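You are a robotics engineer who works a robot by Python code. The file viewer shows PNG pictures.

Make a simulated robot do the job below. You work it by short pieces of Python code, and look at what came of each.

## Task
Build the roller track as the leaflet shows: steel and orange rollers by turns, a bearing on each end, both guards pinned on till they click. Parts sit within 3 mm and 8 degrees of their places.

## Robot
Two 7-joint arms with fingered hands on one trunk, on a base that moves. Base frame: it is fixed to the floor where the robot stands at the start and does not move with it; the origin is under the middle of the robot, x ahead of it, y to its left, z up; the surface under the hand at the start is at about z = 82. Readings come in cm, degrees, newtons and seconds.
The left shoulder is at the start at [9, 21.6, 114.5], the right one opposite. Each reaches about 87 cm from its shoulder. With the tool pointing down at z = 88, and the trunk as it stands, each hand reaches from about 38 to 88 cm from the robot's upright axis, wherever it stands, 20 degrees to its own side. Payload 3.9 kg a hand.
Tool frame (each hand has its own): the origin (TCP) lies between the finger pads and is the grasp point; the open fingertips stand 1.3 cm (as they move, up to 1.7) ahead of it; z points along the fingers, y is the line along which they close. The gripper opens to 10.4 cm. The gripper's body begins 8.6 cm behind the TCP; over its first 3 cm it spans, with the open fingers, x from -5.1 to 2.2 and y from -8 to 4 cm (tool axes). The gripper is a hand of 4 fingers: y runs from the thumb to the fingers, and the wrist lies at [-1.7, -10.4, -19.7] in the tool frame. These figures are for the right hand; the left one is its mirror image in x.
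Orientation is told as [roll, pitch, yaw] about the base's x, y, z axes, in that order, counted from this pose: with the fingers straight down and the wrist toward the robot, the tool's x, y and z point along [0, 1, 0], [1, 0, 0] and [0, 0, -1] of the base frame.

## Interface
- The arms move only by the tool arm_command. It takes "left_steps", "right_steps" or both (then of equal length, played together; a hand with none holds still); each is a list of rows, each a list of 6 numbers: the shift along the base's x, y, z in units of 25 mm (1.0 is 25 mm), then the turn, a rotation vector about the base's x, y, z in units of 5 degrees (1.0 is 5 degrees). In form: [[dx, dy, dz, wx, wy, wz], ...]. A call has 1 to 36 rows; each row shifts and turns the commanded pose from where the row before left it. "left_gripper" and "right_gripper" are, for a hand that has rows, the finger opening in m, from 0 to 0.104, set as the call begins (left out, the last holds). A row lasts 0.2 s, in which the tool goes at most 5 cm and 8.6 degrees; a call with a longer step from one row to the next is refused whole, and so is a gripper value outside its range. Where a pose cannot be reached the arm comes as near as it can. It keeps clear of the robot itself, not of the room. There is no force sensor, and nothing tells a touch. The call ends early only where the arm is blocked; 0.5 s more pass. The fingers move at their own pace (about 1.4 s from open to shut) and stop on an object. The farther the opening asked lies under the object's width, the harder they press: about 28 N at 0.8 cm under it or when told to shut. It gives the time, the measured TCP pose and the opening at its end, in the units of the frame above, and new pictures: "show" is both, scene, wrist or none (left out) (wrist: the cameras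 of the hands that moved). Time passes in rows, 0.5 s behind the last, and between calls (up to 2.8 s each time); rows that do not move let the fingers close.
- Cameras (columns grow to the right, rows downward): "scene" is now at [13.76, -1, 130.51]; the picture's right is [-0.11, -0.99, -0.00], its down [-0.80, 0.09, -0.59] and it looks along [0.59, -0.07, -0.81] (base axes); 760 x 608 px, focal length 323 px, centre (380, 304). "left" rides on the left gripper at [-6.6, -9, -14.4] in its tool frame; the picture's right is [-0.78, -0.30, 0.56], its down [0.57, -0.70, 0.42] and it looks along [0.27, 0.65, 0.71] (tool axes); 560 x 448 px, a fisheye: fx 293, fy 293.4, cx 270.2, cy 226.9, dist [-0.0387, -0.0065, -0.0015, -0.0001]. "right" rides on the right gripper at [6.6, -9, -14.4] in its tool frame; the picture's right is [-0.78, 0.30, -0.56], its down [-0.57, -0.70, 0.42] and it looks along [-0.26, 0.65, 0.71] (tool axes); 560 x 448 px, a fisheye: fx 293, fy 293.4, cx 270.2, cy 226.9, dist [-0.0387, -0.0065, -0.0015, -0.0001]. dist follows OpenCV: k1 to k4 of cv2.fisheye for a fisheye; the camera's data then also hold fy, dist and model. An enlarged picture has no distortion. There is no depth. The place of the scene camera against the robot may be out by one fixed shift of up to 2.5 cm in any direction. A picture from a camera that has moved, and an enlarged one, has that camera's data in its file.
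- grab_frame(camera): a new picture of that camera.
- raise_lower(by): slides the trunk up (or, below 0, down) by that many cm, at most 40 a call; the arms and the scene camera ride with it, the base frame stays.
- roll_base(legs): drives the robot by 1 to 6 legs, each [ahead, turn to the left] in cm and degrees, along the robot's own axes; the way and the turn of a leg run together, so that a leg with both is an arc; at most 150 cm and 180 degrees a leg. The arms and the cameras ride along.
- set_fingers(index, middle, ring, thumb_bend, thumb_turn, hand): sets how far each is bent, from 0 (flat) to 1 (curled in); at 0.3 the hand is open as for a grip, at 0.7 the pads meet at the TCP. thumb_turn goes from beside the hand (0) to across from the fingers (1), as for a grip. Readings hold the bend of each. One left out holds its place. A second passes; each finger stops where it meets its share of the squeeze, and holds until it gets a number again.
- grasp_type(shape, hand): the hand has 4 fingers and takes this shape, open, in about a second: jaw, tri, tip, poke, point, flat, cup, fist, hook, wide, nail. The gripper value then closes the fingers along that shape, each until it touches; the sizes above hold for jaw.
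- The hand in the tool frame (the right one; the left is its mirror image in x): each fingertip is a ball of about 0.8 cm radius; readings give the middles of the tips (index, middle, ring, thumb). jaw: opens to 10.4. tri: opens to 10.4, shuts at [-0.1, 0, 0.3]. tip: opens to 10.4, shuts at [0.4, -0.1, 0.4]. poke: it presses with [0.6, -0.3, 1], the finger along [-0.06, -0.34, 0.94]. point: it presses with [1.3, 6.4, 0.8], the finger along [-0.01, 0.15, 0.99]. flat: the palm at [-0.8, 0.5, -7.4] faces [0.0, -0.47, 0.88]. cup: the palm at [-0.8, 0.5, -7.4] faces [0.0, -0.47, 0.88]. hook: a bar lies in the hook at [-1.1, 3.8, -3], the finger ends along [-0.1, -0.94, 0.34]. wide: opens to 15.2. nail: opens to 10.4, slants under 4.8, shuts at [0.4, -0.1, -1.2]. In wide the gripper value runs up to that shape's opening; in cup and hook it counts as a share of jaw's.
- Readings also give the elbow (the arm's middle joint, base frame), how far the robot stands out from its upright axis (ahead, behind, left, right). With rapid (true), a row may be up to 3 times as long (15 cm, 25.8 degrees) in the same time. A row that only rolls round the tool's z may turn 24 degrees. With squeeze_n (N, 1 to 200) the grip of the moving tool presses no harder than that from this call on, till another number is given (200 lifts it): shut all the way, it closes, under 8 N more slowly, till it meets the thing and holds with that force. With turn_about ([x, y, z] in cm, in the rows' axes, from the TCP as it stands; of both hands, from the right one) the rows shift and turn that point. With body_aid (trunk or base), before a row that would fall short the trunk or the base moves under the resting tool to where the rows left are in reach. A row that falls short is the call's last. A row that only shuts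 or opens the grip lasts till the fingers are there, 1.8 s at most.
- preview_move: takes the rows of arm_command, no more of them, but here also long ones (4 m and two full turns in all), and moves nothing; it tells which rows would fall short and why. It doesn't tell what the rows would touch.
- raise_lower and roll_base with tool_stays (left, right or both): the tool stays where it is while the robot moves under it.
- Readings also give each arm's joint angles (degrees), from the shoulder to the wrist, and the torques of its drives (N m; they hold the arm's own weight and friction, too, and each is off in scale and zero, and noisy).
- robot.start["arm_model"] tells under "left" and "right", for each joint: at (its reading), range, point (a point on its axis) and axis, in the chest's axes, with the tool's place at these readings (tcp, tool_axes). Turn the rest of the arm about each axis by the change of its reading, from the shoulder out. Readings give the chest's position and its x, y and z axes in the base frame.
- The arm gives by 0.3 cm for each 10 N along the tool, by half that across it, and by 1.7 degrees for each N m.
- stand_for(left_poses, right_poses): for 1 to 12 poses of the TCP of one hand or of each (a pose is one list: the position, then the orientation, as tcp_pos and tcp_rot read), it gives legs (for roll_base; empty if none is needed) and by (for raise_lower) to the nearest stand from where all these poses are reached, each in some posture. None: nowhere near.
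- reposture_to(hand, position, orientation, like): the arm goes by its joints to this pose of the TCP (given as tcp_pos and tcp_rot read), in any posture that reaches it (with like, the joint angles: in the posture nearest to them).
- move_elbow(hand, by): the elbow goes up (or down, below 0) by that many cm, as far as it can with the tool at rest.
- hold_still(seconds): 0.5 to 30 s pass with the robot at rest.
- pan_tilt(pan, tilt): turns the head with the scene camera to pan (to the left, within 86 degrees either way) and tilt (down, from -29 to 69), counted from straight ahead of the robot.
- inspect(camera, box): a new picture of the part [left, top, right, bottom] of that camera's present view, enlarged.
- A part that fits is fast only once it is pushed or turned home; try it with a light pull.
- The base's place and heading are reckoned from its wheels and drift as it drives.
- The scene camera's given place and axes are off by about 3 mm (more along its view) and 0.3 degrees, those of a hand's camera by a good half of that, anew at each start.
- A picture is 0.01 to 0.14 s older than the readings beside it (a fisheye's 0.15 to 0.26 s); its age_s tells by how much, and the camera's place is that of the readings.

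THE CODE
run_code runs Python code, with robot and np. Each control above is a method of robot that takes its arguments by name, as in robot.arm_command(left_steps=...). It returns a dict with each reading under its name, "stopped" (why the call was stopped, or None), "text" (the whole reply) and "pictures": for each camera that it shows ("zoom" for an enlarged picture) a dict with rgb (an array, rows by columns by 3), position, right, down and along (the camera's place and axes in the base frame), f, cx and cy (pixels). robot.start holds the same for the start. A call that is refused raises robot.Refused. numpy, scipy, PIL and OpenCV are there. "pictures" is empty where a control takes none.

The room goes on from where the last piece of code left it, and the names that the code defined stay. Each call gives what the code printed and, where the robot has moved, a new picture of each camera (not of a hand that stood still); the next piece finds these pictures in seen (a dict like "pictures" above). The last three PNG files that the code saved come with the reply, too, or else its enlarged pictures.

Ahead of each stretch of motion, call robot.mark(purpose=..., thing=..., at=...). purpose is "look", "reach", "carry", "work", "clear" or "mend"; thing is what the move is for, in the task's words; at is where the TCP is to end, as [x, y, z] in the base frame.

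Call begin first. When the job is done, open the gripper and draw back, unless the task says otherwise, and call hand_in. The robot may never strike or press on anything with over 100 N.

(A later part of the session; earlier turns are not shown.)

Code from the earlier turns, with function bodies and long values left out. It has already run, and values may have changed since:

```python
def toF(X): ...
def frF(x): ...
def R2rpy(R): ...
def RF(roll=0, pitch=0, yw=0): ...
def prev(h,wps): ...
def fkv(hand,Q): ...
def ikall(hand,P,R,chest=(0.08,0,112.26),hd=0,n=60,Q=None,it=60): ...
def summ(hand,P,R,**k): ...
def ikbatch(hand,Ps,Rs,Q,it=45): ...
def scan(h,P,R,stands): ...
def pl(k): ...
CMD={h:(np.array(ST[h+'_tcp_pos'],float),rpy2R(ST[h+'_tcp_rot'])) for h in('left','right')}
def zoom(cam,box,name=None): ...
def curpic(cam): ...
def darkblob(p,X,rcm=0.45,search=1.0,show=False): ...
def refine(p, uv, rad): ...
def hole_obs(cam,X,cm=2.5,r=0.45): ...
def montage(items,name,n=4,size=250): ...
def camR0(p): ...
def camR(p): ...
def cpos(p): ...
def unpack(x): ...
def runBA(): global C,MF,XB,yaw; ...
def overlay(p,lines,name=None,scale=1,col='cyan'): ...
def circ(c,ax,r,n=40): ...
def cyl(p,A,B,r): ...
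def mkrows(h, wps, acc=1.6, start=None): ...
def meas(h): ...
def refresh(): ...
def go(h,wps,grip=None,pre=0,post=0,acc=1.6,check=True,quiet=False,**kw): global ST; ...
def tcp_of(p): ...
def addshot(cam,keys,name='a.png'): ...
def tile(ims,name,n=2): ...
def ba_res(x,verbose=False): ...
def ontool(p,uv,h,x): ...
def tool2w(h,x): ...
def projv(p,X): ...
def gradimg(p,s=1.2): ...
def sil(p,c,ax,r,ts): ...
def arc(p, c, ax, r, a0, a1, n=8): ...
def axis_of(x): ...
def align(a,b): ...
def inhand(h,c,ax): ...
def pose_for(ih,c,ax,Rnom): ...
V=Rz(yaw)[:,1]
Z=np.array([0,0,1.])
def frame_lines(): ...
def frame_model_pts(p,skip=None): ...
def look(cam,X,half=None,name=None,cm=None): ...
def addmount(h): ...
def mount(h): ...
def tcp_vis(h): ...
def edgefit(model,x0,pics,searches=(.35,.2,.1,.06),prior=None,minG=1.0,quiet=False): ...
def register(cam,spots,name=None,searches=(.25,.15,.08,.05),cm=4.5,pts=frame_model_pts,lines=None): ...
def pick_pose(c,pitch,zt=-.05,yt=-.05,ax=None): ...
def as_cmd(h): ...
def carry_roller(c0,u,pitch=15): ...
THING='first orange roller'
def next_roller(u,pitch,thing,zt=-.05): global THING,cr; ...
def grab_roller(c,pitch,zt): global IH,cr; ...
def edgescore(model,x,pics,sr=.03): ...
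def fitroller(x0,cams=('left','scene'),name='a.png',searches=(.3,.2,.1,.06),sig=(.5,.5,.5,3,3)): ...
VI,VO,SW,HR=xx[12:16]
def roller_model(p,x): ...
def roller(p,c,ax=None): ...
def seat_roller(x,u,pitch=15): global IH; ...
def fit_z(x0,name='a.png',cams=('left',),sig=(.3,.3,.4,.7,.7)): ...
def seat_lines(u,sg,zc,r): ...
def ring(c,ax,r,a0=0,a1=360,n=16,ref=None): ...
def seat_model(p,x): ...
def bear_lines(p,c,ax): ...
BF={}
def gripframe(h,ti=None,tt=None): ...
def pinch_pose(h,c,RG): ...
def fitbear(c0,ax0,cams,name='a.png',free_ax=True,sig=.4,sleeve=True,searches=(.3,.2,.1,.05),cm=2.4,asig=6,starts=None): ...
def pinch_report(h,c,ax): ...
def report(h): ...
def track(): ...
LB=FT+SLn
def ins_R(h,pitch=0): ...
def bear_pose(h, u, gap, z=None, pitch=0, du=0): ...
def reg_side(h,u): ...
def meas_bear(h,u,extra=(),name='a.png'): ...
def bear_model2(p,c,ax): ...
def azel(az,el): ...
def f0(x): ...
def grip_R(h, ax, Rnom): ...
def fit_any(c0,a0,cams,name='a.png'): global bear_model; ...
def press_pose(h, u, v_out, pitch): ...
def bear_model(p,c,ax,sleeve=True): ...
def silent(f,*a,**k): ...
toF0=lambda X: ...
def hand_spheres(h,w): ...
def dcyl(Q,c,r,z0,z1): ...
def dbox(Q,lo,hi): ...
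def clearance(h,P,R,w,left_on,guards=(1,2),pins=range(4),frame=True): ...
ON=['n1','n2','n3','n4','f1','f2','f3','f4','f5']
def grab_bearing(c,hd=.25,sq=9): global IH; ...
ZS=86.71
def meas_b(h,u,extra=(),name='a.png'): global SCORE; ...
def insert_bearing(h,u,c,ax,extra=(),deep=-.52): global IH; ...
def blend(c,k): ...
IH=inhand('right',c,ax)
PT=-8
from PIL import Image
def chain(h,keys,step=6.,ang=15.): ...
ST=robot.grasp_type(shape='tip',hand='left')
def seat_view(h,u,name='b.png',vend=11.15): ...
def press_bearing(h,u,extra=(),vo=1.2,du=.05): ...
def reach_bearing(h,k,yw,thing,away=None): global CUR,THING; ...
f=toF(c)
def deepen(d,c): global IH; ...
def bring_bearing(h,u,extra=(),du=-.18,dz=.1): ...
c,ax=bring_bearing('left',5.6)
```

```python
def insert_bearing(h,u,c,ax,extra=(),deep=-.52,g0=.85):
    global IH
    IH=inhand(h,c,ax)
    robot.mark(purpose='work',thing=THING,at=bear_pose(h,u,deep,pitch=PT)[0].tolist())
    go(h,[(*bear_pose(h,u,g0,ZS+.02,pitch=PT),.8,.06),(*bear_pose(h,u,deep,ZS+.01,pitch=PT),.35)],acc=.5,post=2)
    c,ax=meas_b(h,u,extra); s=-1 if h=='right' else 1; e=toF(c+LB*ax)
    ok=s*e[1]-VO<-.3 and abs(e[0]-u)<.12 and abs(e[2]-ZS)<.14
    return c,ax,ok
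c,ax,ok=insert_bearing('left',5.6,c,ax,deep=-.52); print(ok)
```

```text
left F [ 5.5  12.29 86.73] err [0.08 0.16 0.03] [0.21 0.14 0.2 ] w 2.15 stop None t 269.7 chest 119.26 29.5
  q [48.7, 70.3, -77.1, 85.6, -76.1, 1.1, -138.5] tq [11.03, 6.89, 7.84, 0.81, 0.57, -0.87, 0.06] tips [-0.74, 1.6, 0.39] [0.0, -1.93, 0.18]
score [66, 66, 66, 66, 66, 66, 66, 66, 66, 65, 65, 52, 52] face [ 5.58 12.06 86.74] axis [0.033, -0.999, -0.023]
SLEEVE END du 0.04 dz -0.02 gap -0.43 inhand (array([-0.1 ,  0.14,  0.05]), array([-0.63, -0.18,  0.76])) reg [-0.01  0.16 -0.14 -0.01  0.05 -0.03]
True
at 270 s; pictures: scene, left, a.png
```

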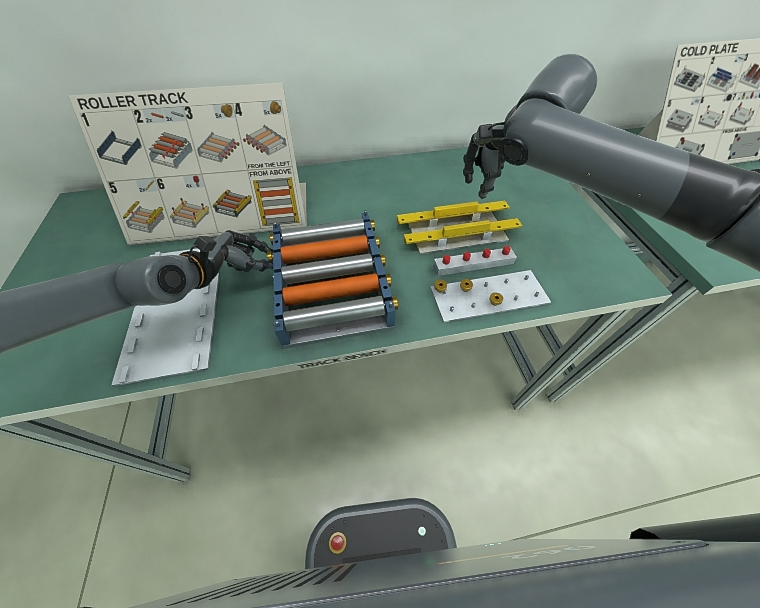

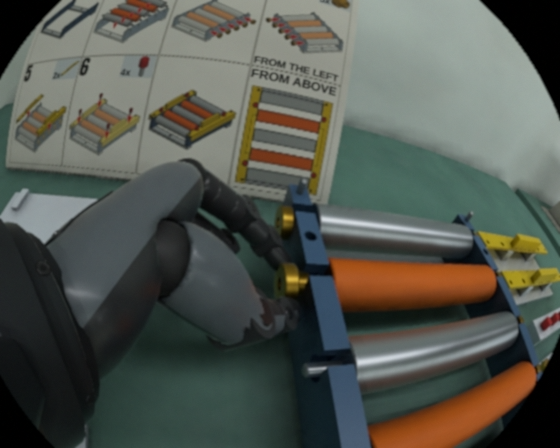

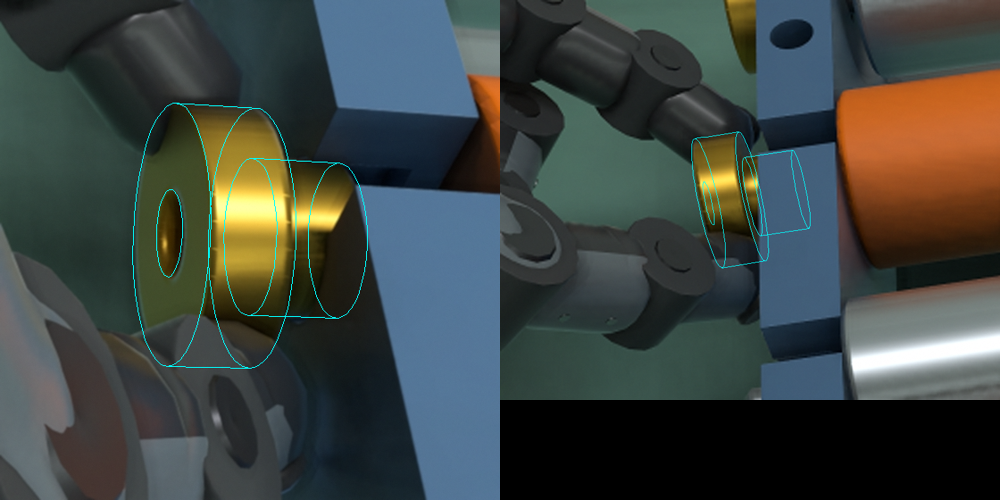

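```python
r=press_bearing('left',5.6,vo=1.1,du=-.05)
for yw in(-115,-120,-125,-130):
    Pg,Rg=pinch_pose('left',frF(BF['n3'])-.2*Z,RF(45,0,yw))
    P0,R0_=CMD['left']
    r=prev('left',chain('left',[(P0+7*Z,R0_),(Pg+8*Z,Rg),(Pg,Rg)],6,10))
    print(yw,clearance('left',Pg,Rg,3.55,['f1','f2']),r['text'].split('\n')[0])
```

```text
left F [ 5.6  12.58 86.73] err [0.1  0.29 0.01] [-0.11  0.21  0.36] w 0.26 stop None t 275.9 chest 119.28 29.5
  q [51.9, 71.0, -80.6, 85.6, -72.5, 1.9, -143.0] tq [11.74, 4.69, 8.15, 2.86, 0.58, -0.76, 0.08] tips [-0.66, 0.84, 0.39] [-0.01, -0.96, 0.26]
score [54, 54, 54, 54, 54, 54, 52] face [ 5.63 11.52 86.69] axis [0.009, -1.0, -0.005]
-115 (0.39, 'table', 18) every row is in reach
-120 (0.39, 'table', 18) every row is in reach
-125 (0.39, 'table', 18) every row is in reach
-130 (0.39, 'table', 18) every row is in reach
at 276 s; pictures: scene, left, b.png
```

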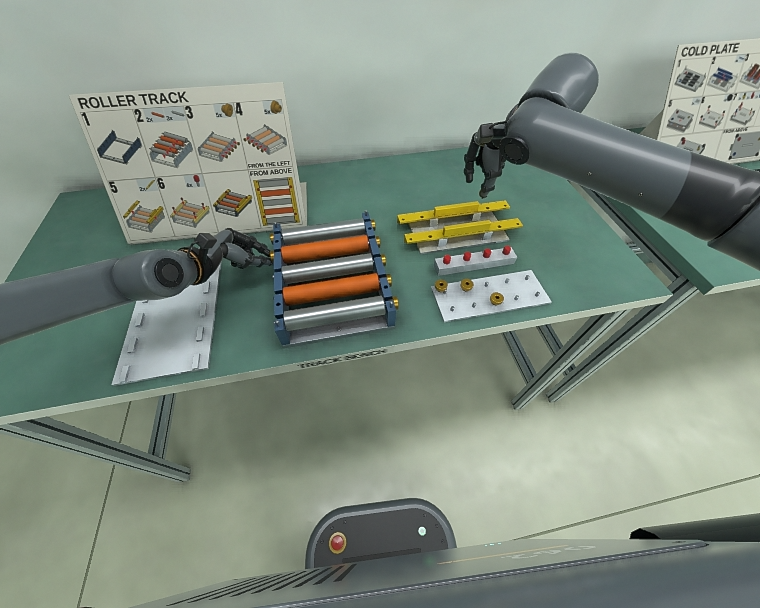

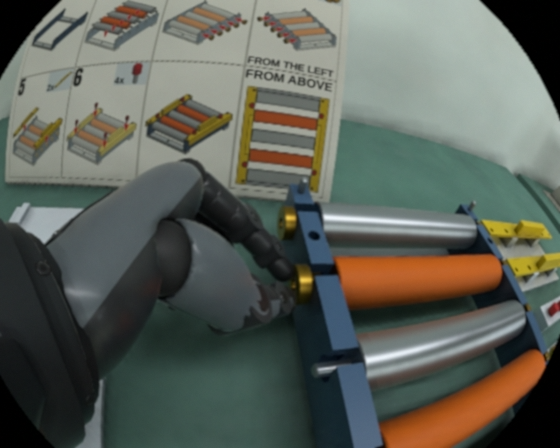

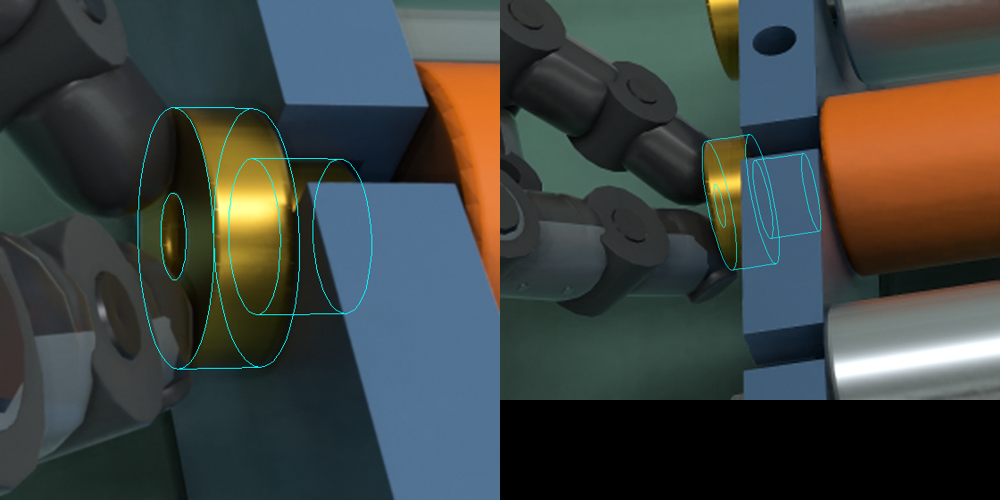

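```python
print(ST['left_elbow'] if 'left_elbow' in ST else [k for k in ST if 'elbow' in k])
c=reach_bearing('left','n3',-122,'bearing for the left rail')
```

```text
[14.57, 34.42, 115.45]
26 [0.5 1.3 1.6 3.1 3.8 3.5 3.1 2.8 2.5 2.2 2.  1.8 1.7 1.6 1.8 3.5 5.4 6.2 6.2 6.6 6.6 6.2 5.1 3.3 1.6 1. ]
grasp clearance (0.34, 'table', 18)
left F [-12.18 -32.04  86.46] err [ 0.04 -0.04  0.1 ] [-0.23 -0.16  0.39] w 3.54 stop None t 282.3 chest 119.47 29.5
  q [87.5, 13.0, -96.3, 77.0, -157.4, 10.2, -156.6] tq [11.31, 3.9, 7.56, -2.01, 0.09, -0.37, 0.07] tips [-0.87, 2.5, 0.37] [0.05, -2.63, 0.29]
score [62, 62, 62, 62, 62, 62, 62] face [-12.46 -31.93  84.3 ] axis [-0.0, -0.0, -1.0]
vs known [-0.17  0.08 -0.05]
at 282 s; pictures: scene, left, a.png
```

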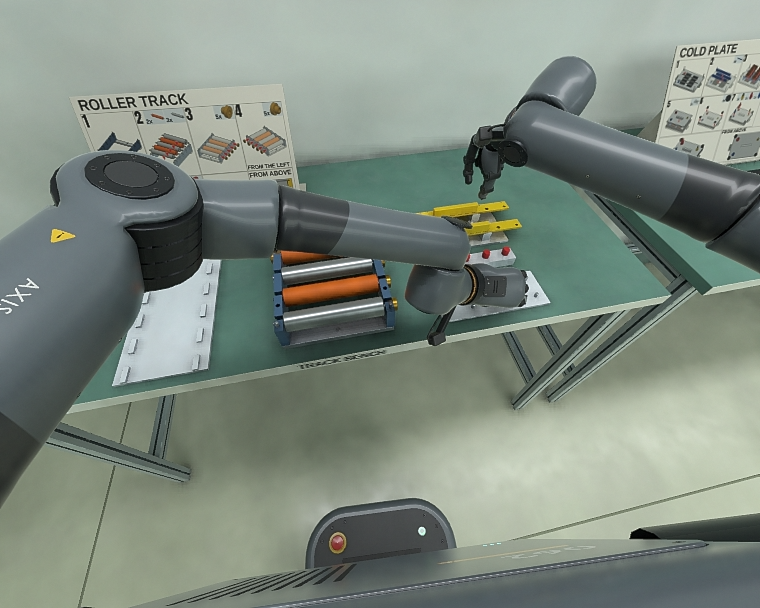

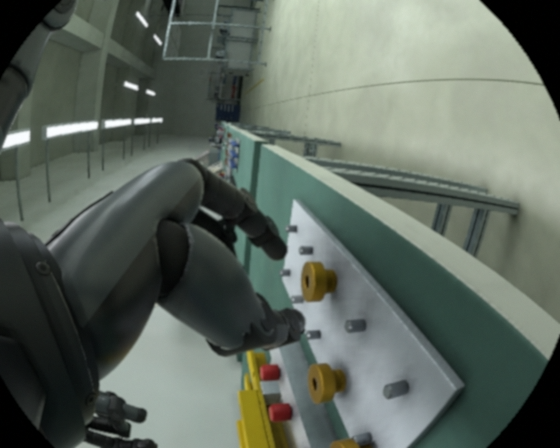

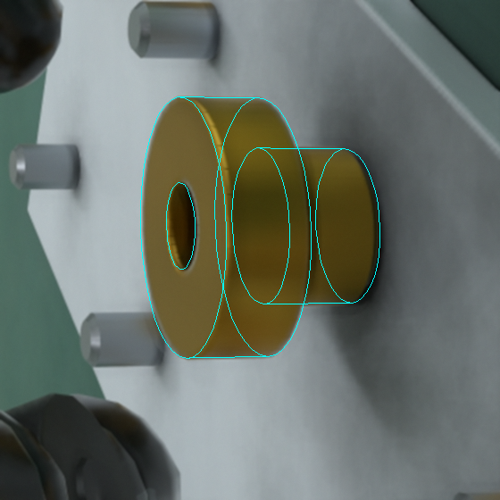

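```python
f=toF(c); c,ax=grab_bearing(frF([f[0]+.03,f[1]-.04,f[2]]),hd=.26)
```

```text
left F [-12.5  -32.1   84.72] err [-0.13 -0.14  0.13] [-0.23 -0.16  0.29] w 1.98 stop None t 285.3 chest 119.47 29.5
  q [84.1, 12.0, -95.7, 75.7, -159.9, 10.1, -157.4] tq [11.76, 4.86, 7.12, -3.04, -0.04, 0.01, 0.03] tips [-0.84, 1.51, 0.38] [0.1, -2.04, 0.13]
score [51, 50, 50, 50, 50, 50, 50] face [-12.17 -32.12  84.33] axis [0.018, -0.013, -1.0]
depth of tips 0.3 0.12 mid off (F) [-0.25  0.15 -0.29] axis in tool [-0.67 -0.18  0.72] face in tool [-0.02  0.01  0.36]
at 285 s; pictures: scene, left, a.png
```

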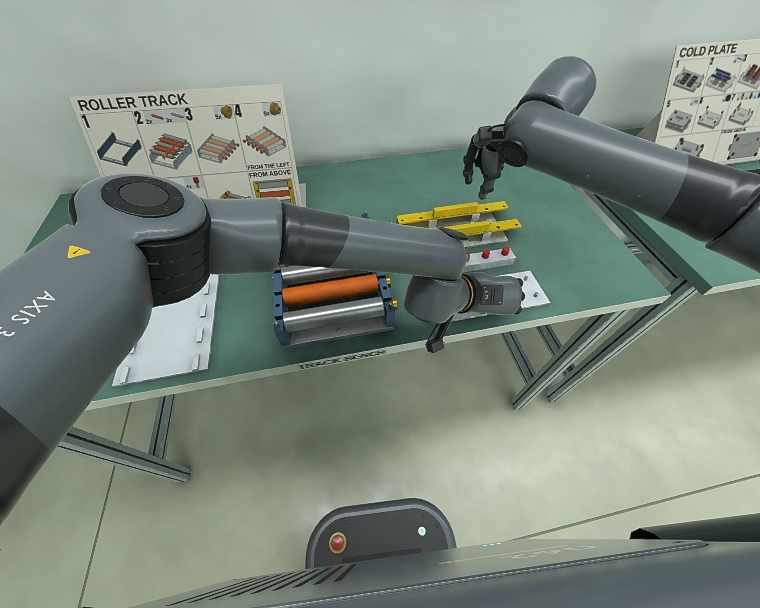

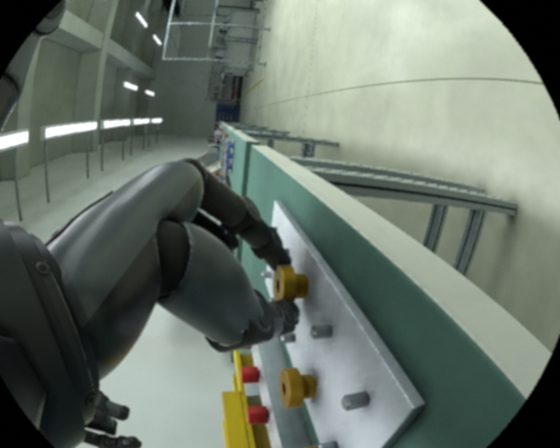

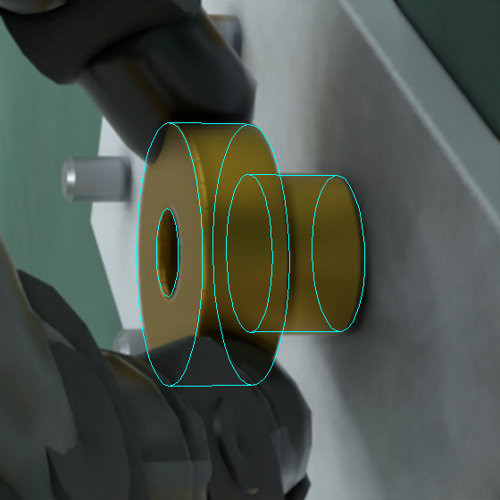

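```python
c,ax=bring_bearing('left',0,du=-.05,dz=.05)
```

```text
30 hand 1.25 bearing 2.1
left F [-0.19 13.69 87.14] err [-0.08  0.03  0.15] [ 0.37  0.06 -0.08] w 1.91 stop None t 292.0 chest 119.27 29.5
  q [37.8, 78.3, -63.7, 97.6, -104.6, 6.5, -115.4] tq [8.66, 8.16, 8.17, 0.22, 0.61, -0.9, 0.07] tips [-0.81, 1.47, 0.42] [-0.04, -2.04, 0.21]
score [84, 84, 84, 84, 84, 84, 84, 83, 83, 83, 55, 49, 41] face [-0.28 13.54 86.98] axis [-0.004, -1.0, -0.014]
SLEEVE END du -0.29 dz 0.25 gap 1.05 inhand (array([-0.06, -0.19,  0.07]), array([-0.66, -0.18,  0.73])) reg [ 0.06  0.07  0.02 -0.11  0.09 -0.02]
at 292 s; pictures: scene, left, a.png
```

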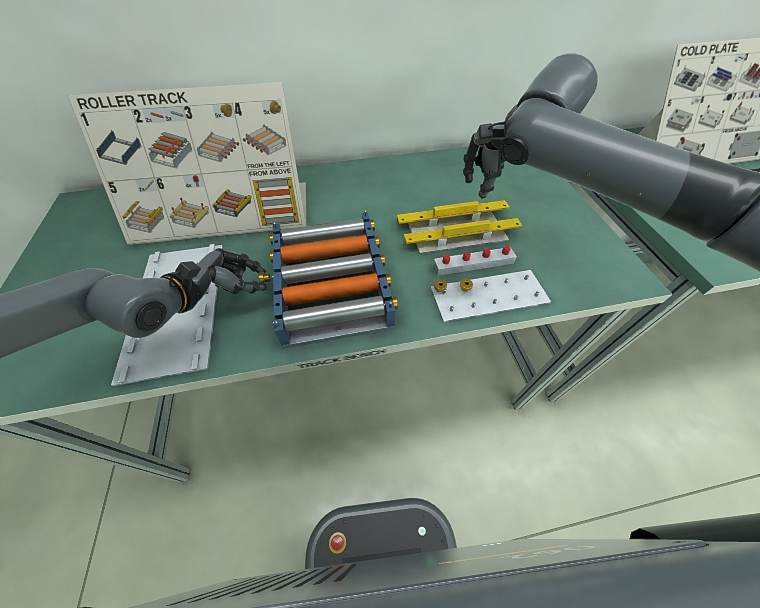

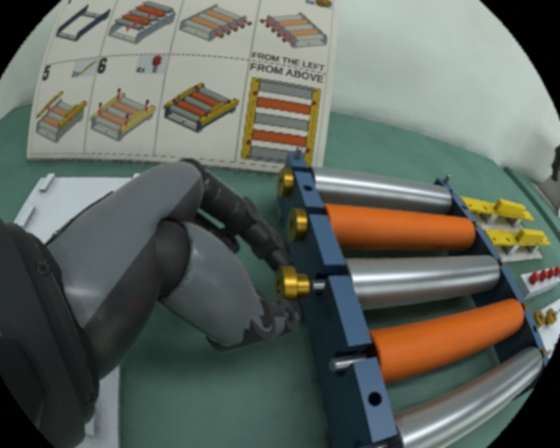

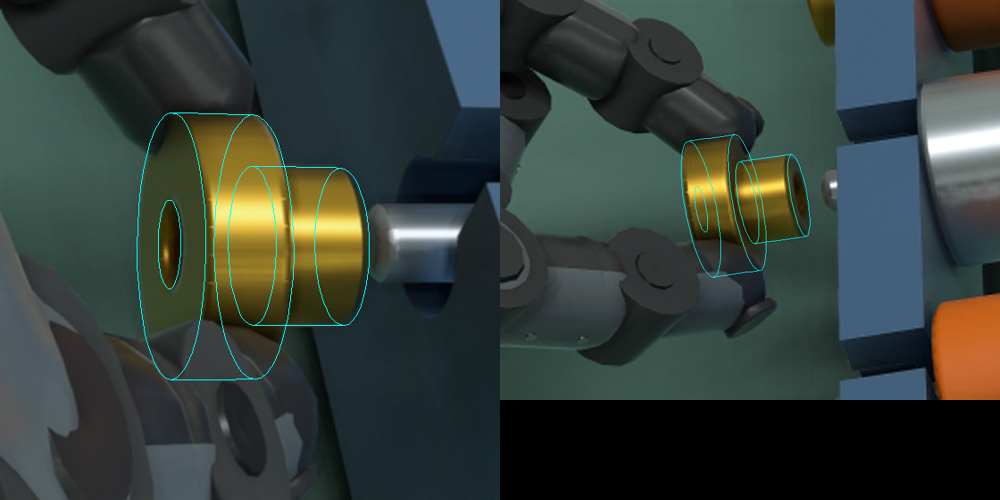

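```python
c,ax,ok=insert_bearing('left',0,c,ax,deep=-.52,g0=.9); print(ok)
```

```text
left F [-0.06 12.2  86.77] err [-0.23  0.11  0.05] [0.19 0.29 0.16] w 1.94 stop None t 293.7 chest 119.04 29.5
  q [36.0, 75.4, -59.5, 97.7, -113.3, 9.7, -107.5] tq [8.87, 8.02, 7.74, 1.05, 0.66, -0.88, 0.02] tips [-0.81, 1.47, 0.42] [-0.04, -2.04, 0.21]
score [69, 68, 67, 67, 67, 67, 66, 66, 66, 66, 66, 50, 43] face [ 0.01 12.07 86.69] axis [0.009, -1.0, -0.013]
SLEEVE END du 0.02 dz -0.04 gap -0.42 inhand (array([ 0.03, -0.17,  0.01]), array([-0.65, -0.17,  0.74])) reg [ 0.02  0.25 -0.07 -0.04  0.01  0.01]
True
at 294 s; pictures: scene, left, a.png
```

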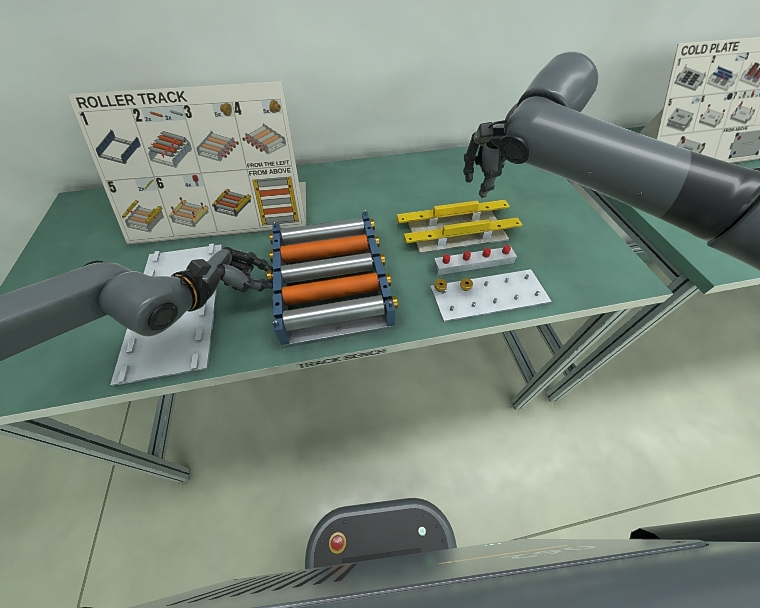

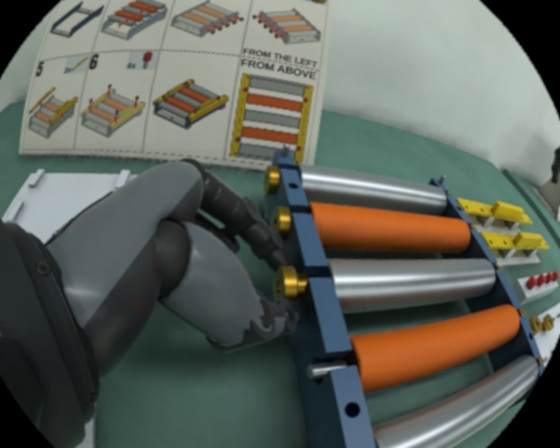

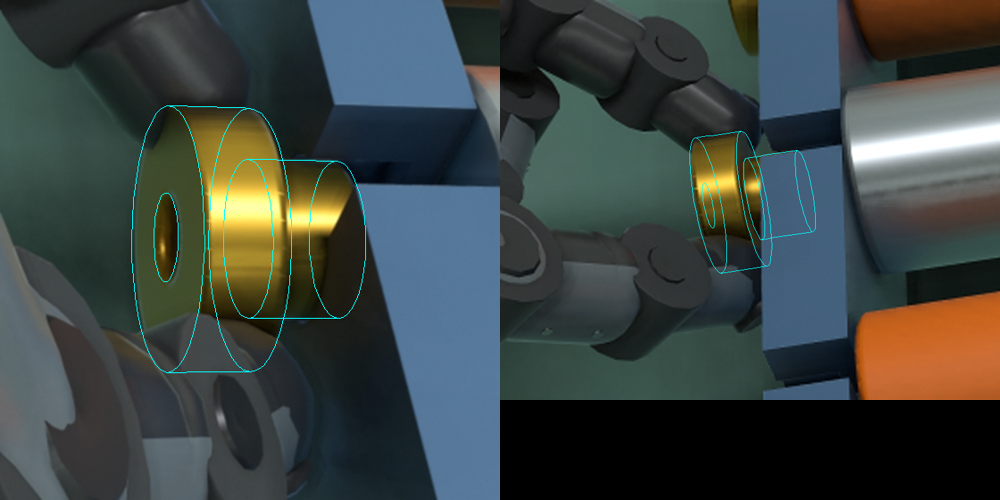

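```python
r=press_bearing('left',0,vo=1.1,du=.05)
for k,others in(('f1',['f2']),('f2',[])):
  for yw in(-100,-105,-110,-115,-120):
    Pg,Rg=pinch_pose('left',frF(BF[k])-.2*Z,RF(45,0,yw))
    P0,R0_=CMD['left']
    r=prev('left',chain('left',[(P0+7*Z,R0_),(Pg+8*Z,Rg),(Pg,Rg)],6,10))
    S=hand_spheres('left',3.55); Q=np.array([toF(Pg+Rg@s[:3]) for s in S])
    print(k,yw,clearance('left',Pg,Rg,3.55,others),'frame',(dbox(Q,[-14,-11.6,82],[14,10.7,89.5])-S[:,3]).min().round(2),r['text'].split('\n')[0])
```

```text
left F [-0.13 12.61 86.71] err [-0.14  0.32 -0.01] [0.09 0.25 0.16] w 0.19 stop None t 299.4 chest 119.13 29.5
  q [35.0, 75.7, -57.3, 98.9, -117.0, 12.6, -105.3] tq [8.92, 6.12, 8.21, 2.96, 0.65, -0.94, 0.07] tips [-0.67, 0.95, 0.4] [0.01, -1.0, 0.26]
score [55, 55, 55, 53, 53, 53, 52] face [-0.03 11.48 86.73] axis [-0.014, -1.0, 0.012]
f1 -100 (0.16, 'f2', 4) frame 1.43 every row is in reach
f1 -105 (0.3, 'f2', 4) frame 1.08 every row is in reach
f1 -110 (0.39, 'table', 18) frame 0.86 every row is in reach
f1 -115 (0.39, 'table', 18) frame 0.73 every row is in reach
f1 -120 (0.39, 'table', 18) frame 0.41 every row is in reach
f2 -100 (0.39, 'table', 18) frame 4.59 every row is in reach
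f2 -105 (0.39, 'table', 18) frame 3.79 every row is in reach
f2 -110 (0.39, 'table', 18) frame 3.16 every row is in reach
f2 -115 (0.39, 'table', 18) frame 2.74 every row is in reach
f2 -120 (0.39, 'table', 18) frame 1.4 every row is in reach
at 299 s; pictures: scene, left, b.png
```

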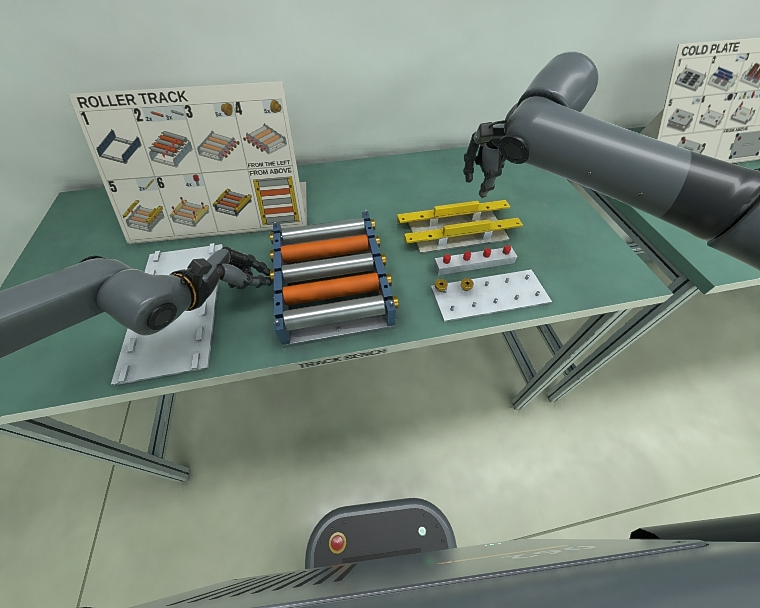

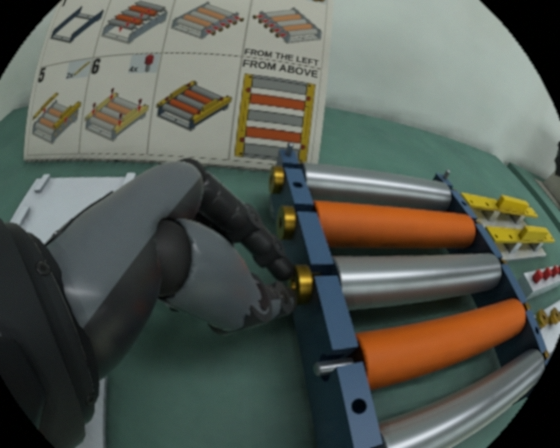

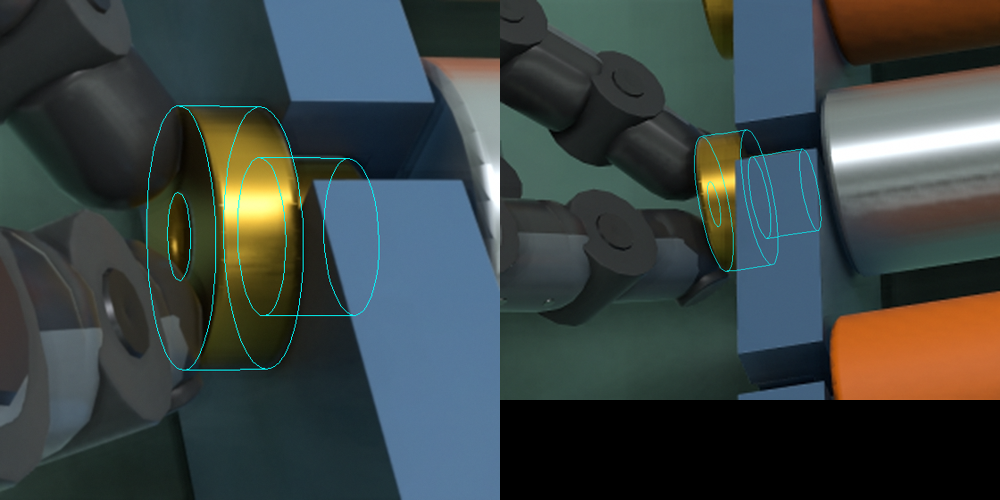

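```python
c=reach_bearing('left','f1',-110,'bearing for the left rail')
```

```text
25 [0.5 1.3 1.6 3.2 3.9 3.4 3.1 2.8 2.5 2.2 2.  1.9 1.8 1.7 1.7 1.8 1.9 2.9 4.7 6.5 6.5 5.2 3.3 1.6 1. ]
grasp clearance (0.34, 'table', 18)
left F [ -6.59 -22.1   86.29] err [ 0.16 -0.05 -0.07] [-0.05 -0.04 -0.04] w 3.75 stop None t 304.8 chest 119.07 29.5
  q [77.8, 30.1, -89.3, 89.4, -157.7, 17.9, -163.3] tq [12.23, 3.83, 8.08, -0.34, 0.23, -0.35, 0.07] tips [-0.87, 2.53, 0.37] [0.0, -2.69, 0.33]
score [63, 63, 63, 63, 62, 62, 62] face [ -7.02 -22.23  84.39] axis [0.0, 0.0, -1.0]
vs known [-0.21 -0.17  0.04]
at 305 s; pictures: scene, left, a.png
```

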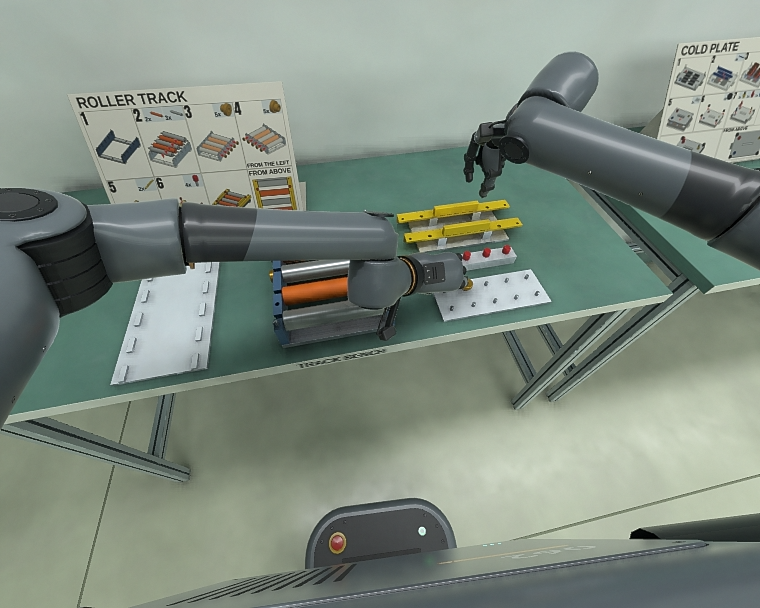

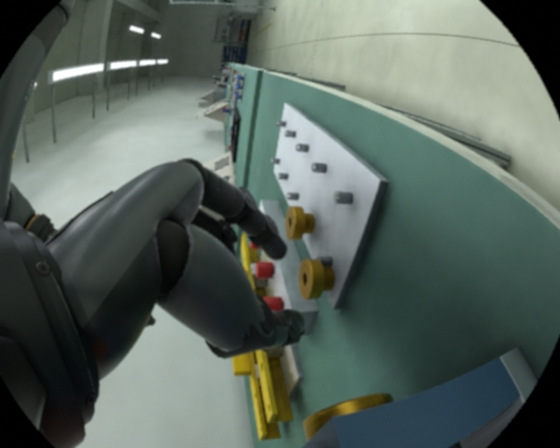

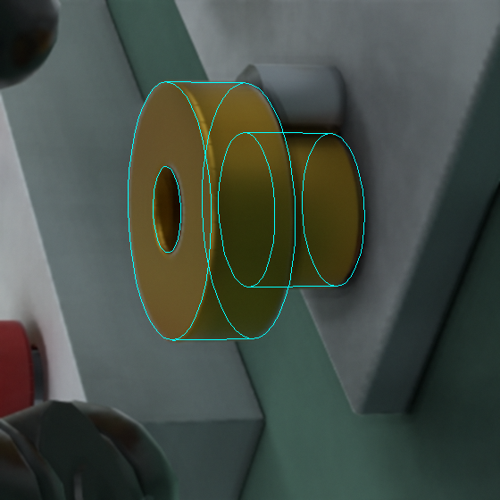

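```python
f=toF(c); cg=frF([f[0]+.06,f[1]+.05,f[2]-.02])
Pg,Rg=pinch_pose('left',cg-.26*Z,CUR[2])
print(toF(Pg+Rg@np.array([-6.6,-9,-14.4])), toF(Pg+Rg@np.array([-7.2,-10.5,-16.2])))
S=hand_spheres('left',3.55); Q=np.array([toF(Pg+Rg@s[:3]) for s in S])
d=dbox(Q,[-14,-11.6,82],[14,10.7,88.5])-S[:,3]; d2=dcyl(Q,[-13,-10,0],.3,88,89.5)-S[:,3]
print(d.min(),d.argmin(),Q[d.argmin()],S[d.argmin()],d2.min(),d2.argmin())
look('scene',frF([-13,-9,91]),cm=8,name='b.png')
```

```text
[-19.17  -9.32  88.68] [-20.47  -7.36  89.27]
1.6387389762815414 41 [-11.69 -14.86  90.11] [-0. -5. -9.  2.] 1.4410190615009766 74
at 305 s; pictures: b.png
```

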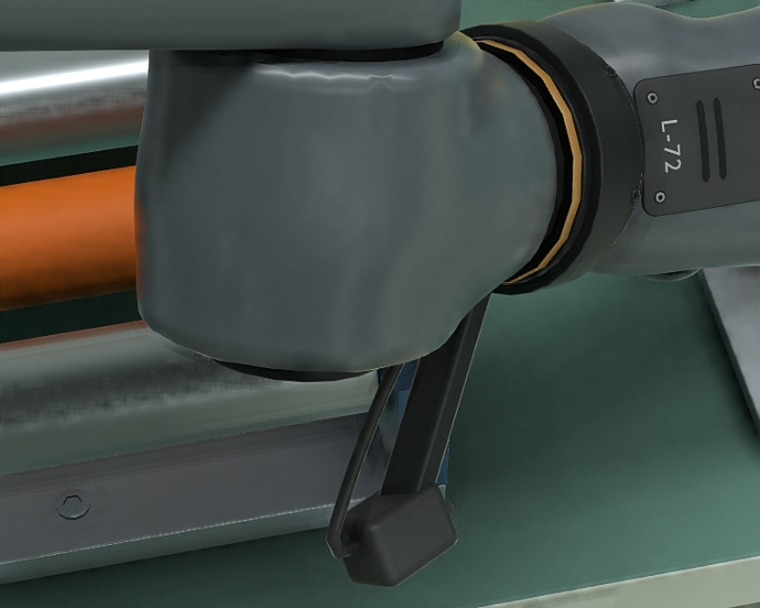

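```python
c,ax=grab_bearing(cg,hd=.26)
```

```text
left F [ -6.77 -22.1   84.56] err [ 0.13  0.07 -0.1 ] [-0.05 -0.04 -0.04] w 2.15 stop None t 307.9 chest 119.07 29.5
  q [75.0, 28.9, -88.7, 88.0, -160.3, 17.6, -163.4] tq [11.88, 2.79, 8.23, 0.02, 0.1, -0.38, 0.04] tips [-0.85, 1.55, 0.44] [0.1, -1.89, 0.24]
score [51, 51, 51, 51, 51, 51, 39] face [ -6.96 -22.18  84.53] axis [0.014, 0.038, -0.999]
depth of tips 0.41 0.39 mid off (F) [ 0.   -0.   -0.42] axis in tool [-0.67 -0.22  0.7 ] face in tool [-0.14  0.    0.05]
at 308 s; pictures: scene, left, a.png
```

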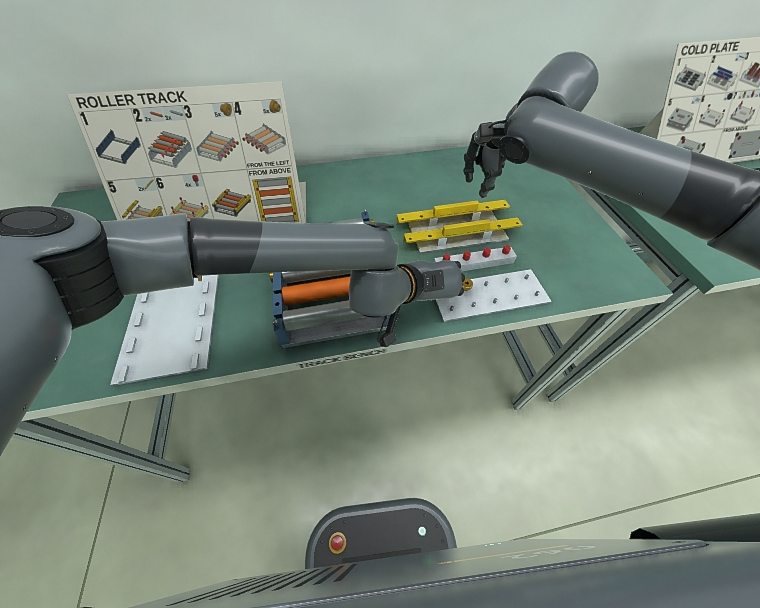

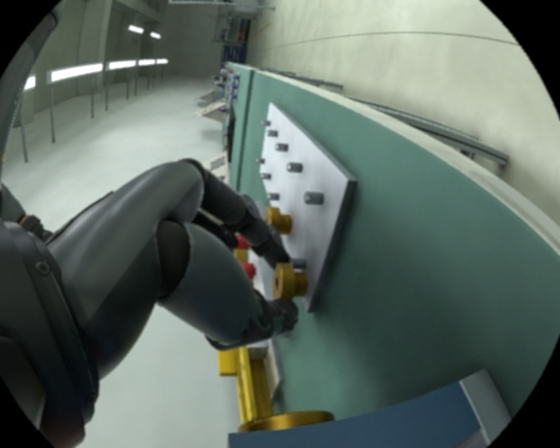

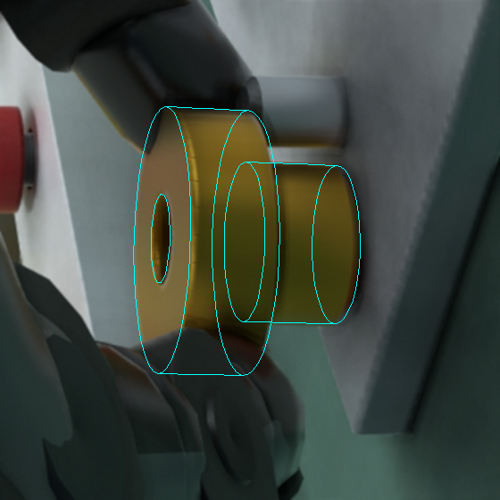

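```python
c,ax=bring_bearing('left',-5.6,du=.0,dz=.0)
```

```text
29 hand 1.01 bearing 2.1
left F [-5.8  13.44 86.87] err [-0.17 -0.09  0.22] [0.1  0.19 0.08] w 2.07 stop None t 314.2 chest 119.07 29.5
  q [16.9, 79.7, -40.3, 112.6, -136.4, 17.9, -87.9] tq [6.51, 8.55, 7.82, 2.2, 0.45, -0.68, 0.02] tips [-0.85, 1.55, 0.44] [0.05, -1.86, 0.34]
score [83, 83, 83, 83, 83, 83, 83, 83, 83, 82, 82, 51, 50] face [-5.68 13.49 86.81] axis [0.031, -0.999, -0.026]
SLEEVE END du -0.02 dz 0.05 gap 1.00 inhand (array([-0.13, -0.05, -0.1 ]), array([-0.66, -0.19,  0.73])) reg [ 0.02  0.21 -0.1  -0.    0.   -0.03]
at 314 s; pictures: scene, left, a.png
```

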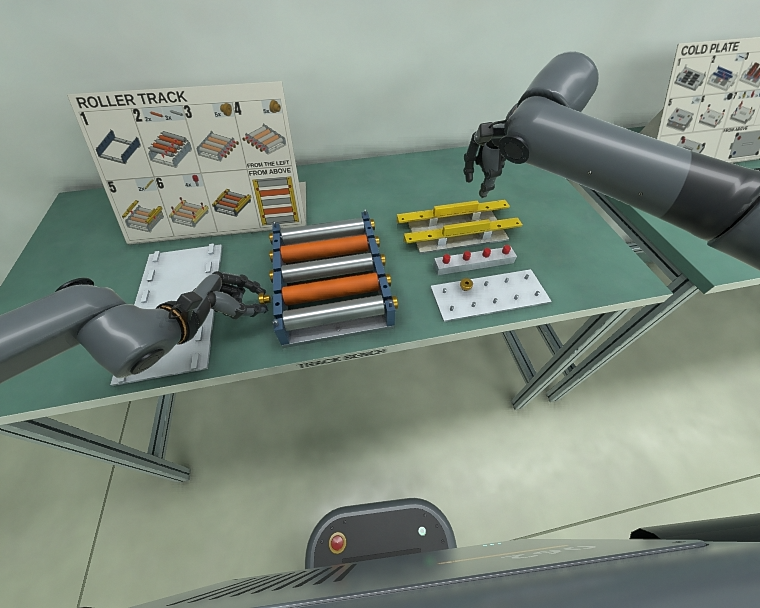

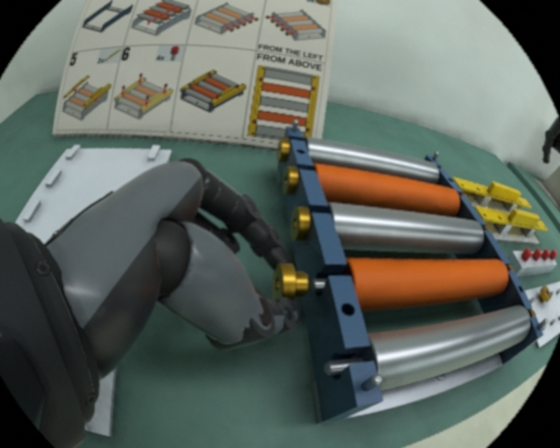

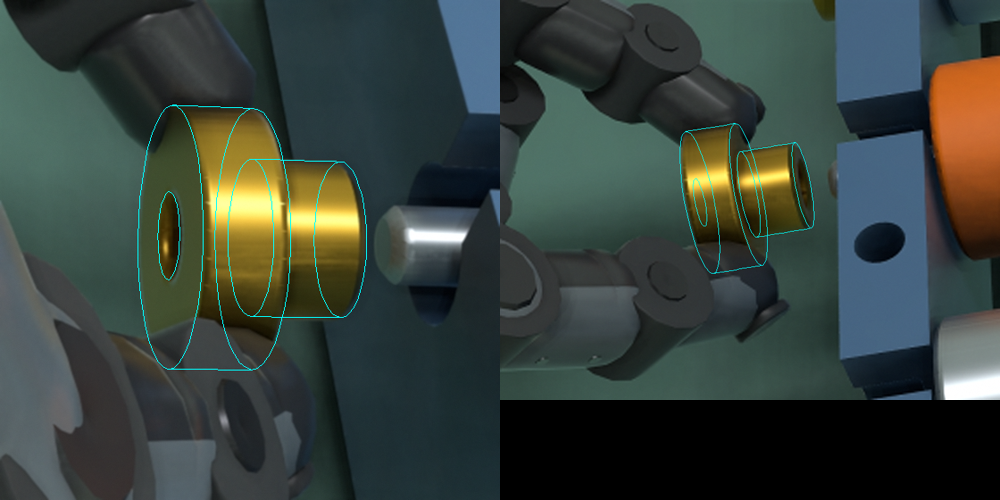

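```python
c,ax,ok=insert_bearing('left',-5.6,c,ax,deep=-.5,g0=.8); print(ok)
```

```text
left F [-5.79 12.09 86.76] err [-0.24  0.07  0.2 ] [0.38 0.16 0.16] w 2.05 stop None t 316.1 chest 119.07 29.5
  q [19.4, 78.2, -43.0, 111.4, -134.7, 16.4, -89.9] tq [7.45, 7.64, 7.33, 2.47, 0.62, -0.85, 0.0] tips [-0.85, 1.55, 0.44] [0.05, -1.86, 0.34]
score [69, 69, 69, 68, 68, 68, 67, 67, 66, 65, 63, 50, 48] face [-5.6  12.09 86.73] axis [-0.006, -1.0, -0.027]
SLEEVE END du -0.01 dz -0.03 gap -0.40 inhand (array([-0.08, -0.04, -0.17]), array([-0.64, -0.2 ,  0.74])) reg [-0.09  0.12 -0.   -0.1   0.06  0.  ]
True
at 316 s; pictures: scene, left, a.png
```

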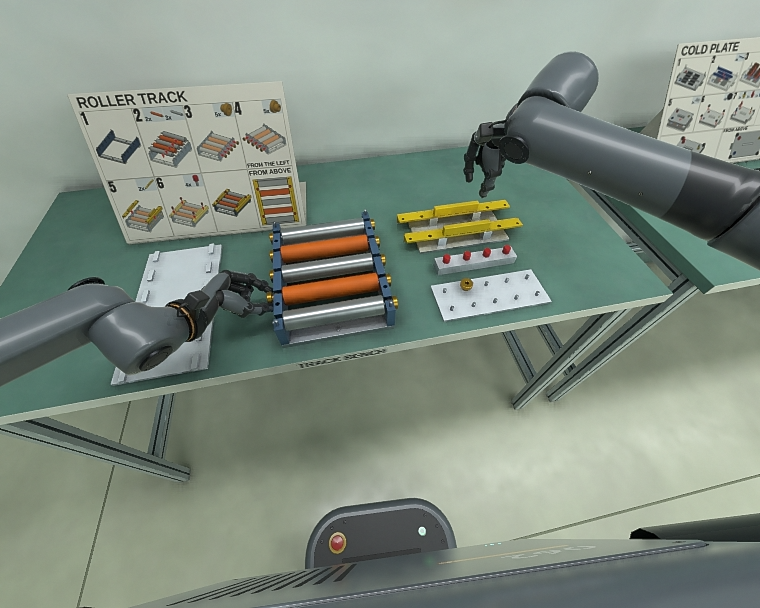

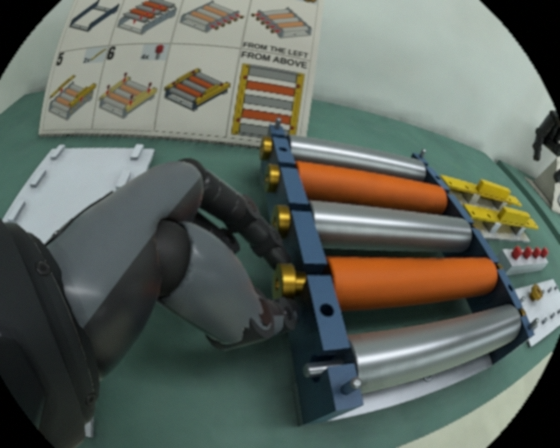

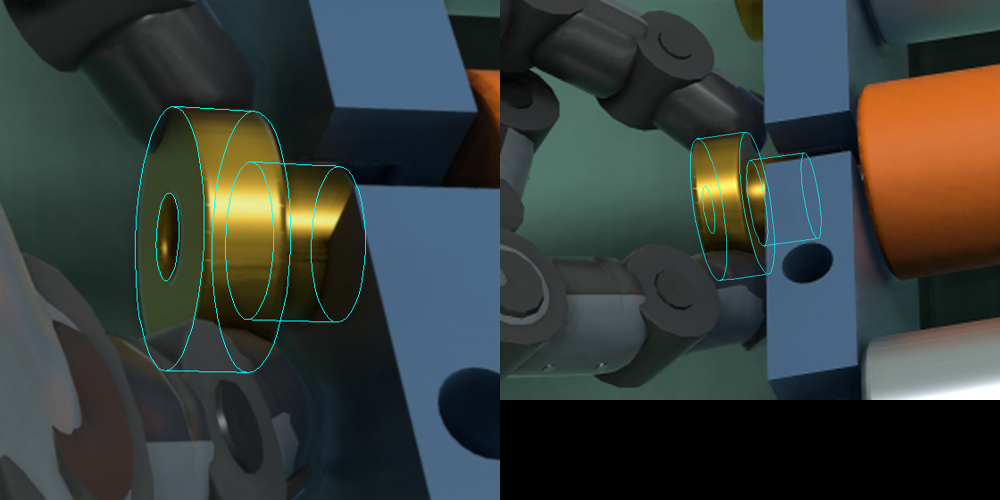

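```python
r=press_bearing('left',-5.6,vo=1.1,du=.05)
```

```text
left F [-5.67 12.99 86.74] err [-0.07  0.7   0.02] [0.32 0.09 0.76] w 0.3 stop None t 322.5 chest 119.01 29.5
  q [20.1, 79.3, -43.3, 111.8, -134.4, 17.6, -90.5] tq [7.95, 3.09, 7.11, 7.98, 1.11, -1.75, 0.1] tips [-0.73, 0.71, 0.37] [0.04, -1.1, 0.31]
score [59, 59, 59, 58, 42, 38, 33] face [-5.48 11.68 86.66] axis [-0.11, -0.993, 0.05]
at 323 s; pictures: scene, left, b.png
```

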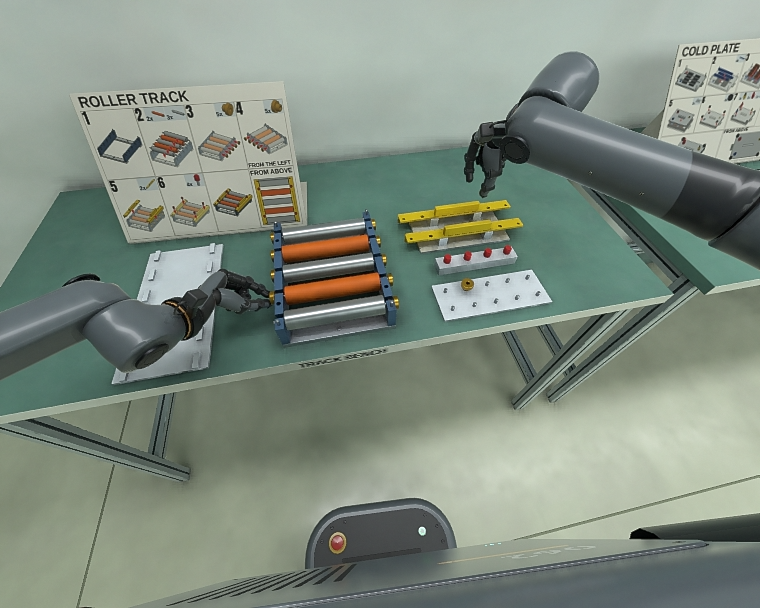

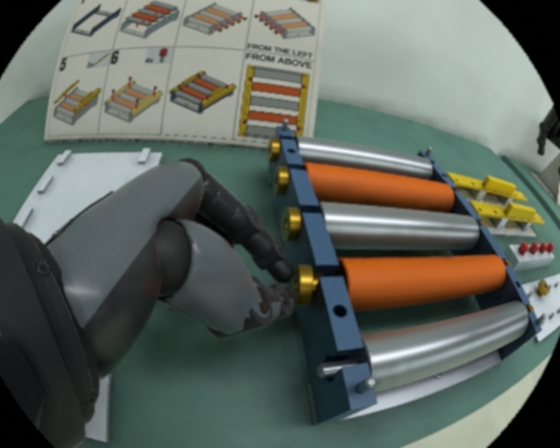

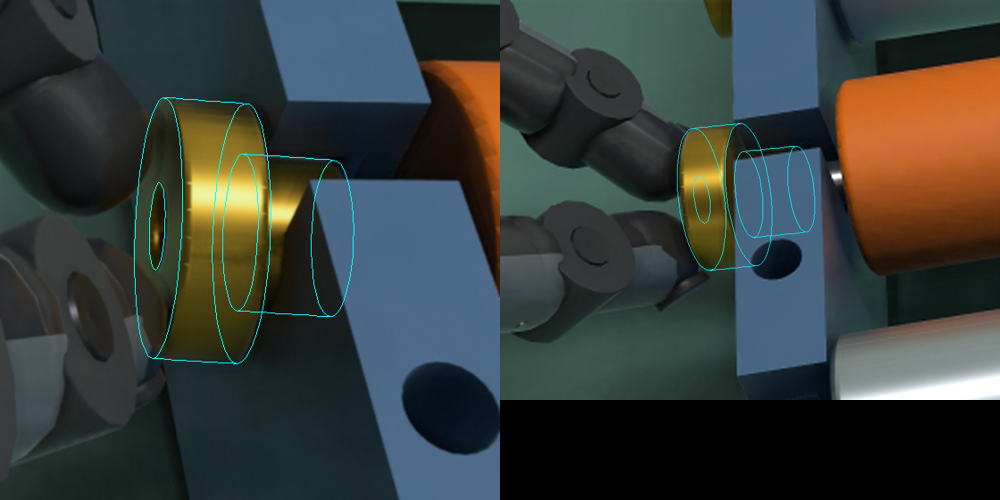

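```python
print(ST['left_fingertips'])
P,R=meas('left'); 
for i in(0,3): print(toF(P+R@np.array(ST['left_fingertips'][i])))
a=look('left',frF([-5.6,11.3,86.7]),cm=3.2); b=look('scene',frF([-5.6,11,86.7]),cm=3.2); d=look('scene',frF([-5.6,-10.5,86.7]),cm=3.2)
tile([Image.fromarray(p['rgb']).resize((560,560*p['rgb'].shape[0]//p['rgb'].shape[1])) for p in(a,b,d)],'a.png',3)
r=fitbear(frF([-5.6,-11.55,86.7]),V,['scene'],name='b.png',sleeve=False)
```

```text
[[-0.73, 0.71, 0.37], [1.12, -0.38, -4.61], [3.0, -0.74, -5.42], [0.04, -1.1, 0.31]]
[-4.82 12.36 87.01]
[-6.7  12.58 86.49]
score [26, 26, 26, 26, 24, 24, 5] face [ -5.54 -11.79  86.57] axis [0.025, 1.0, 0.006]
at 323 s; pictures: a.png, b.png
```

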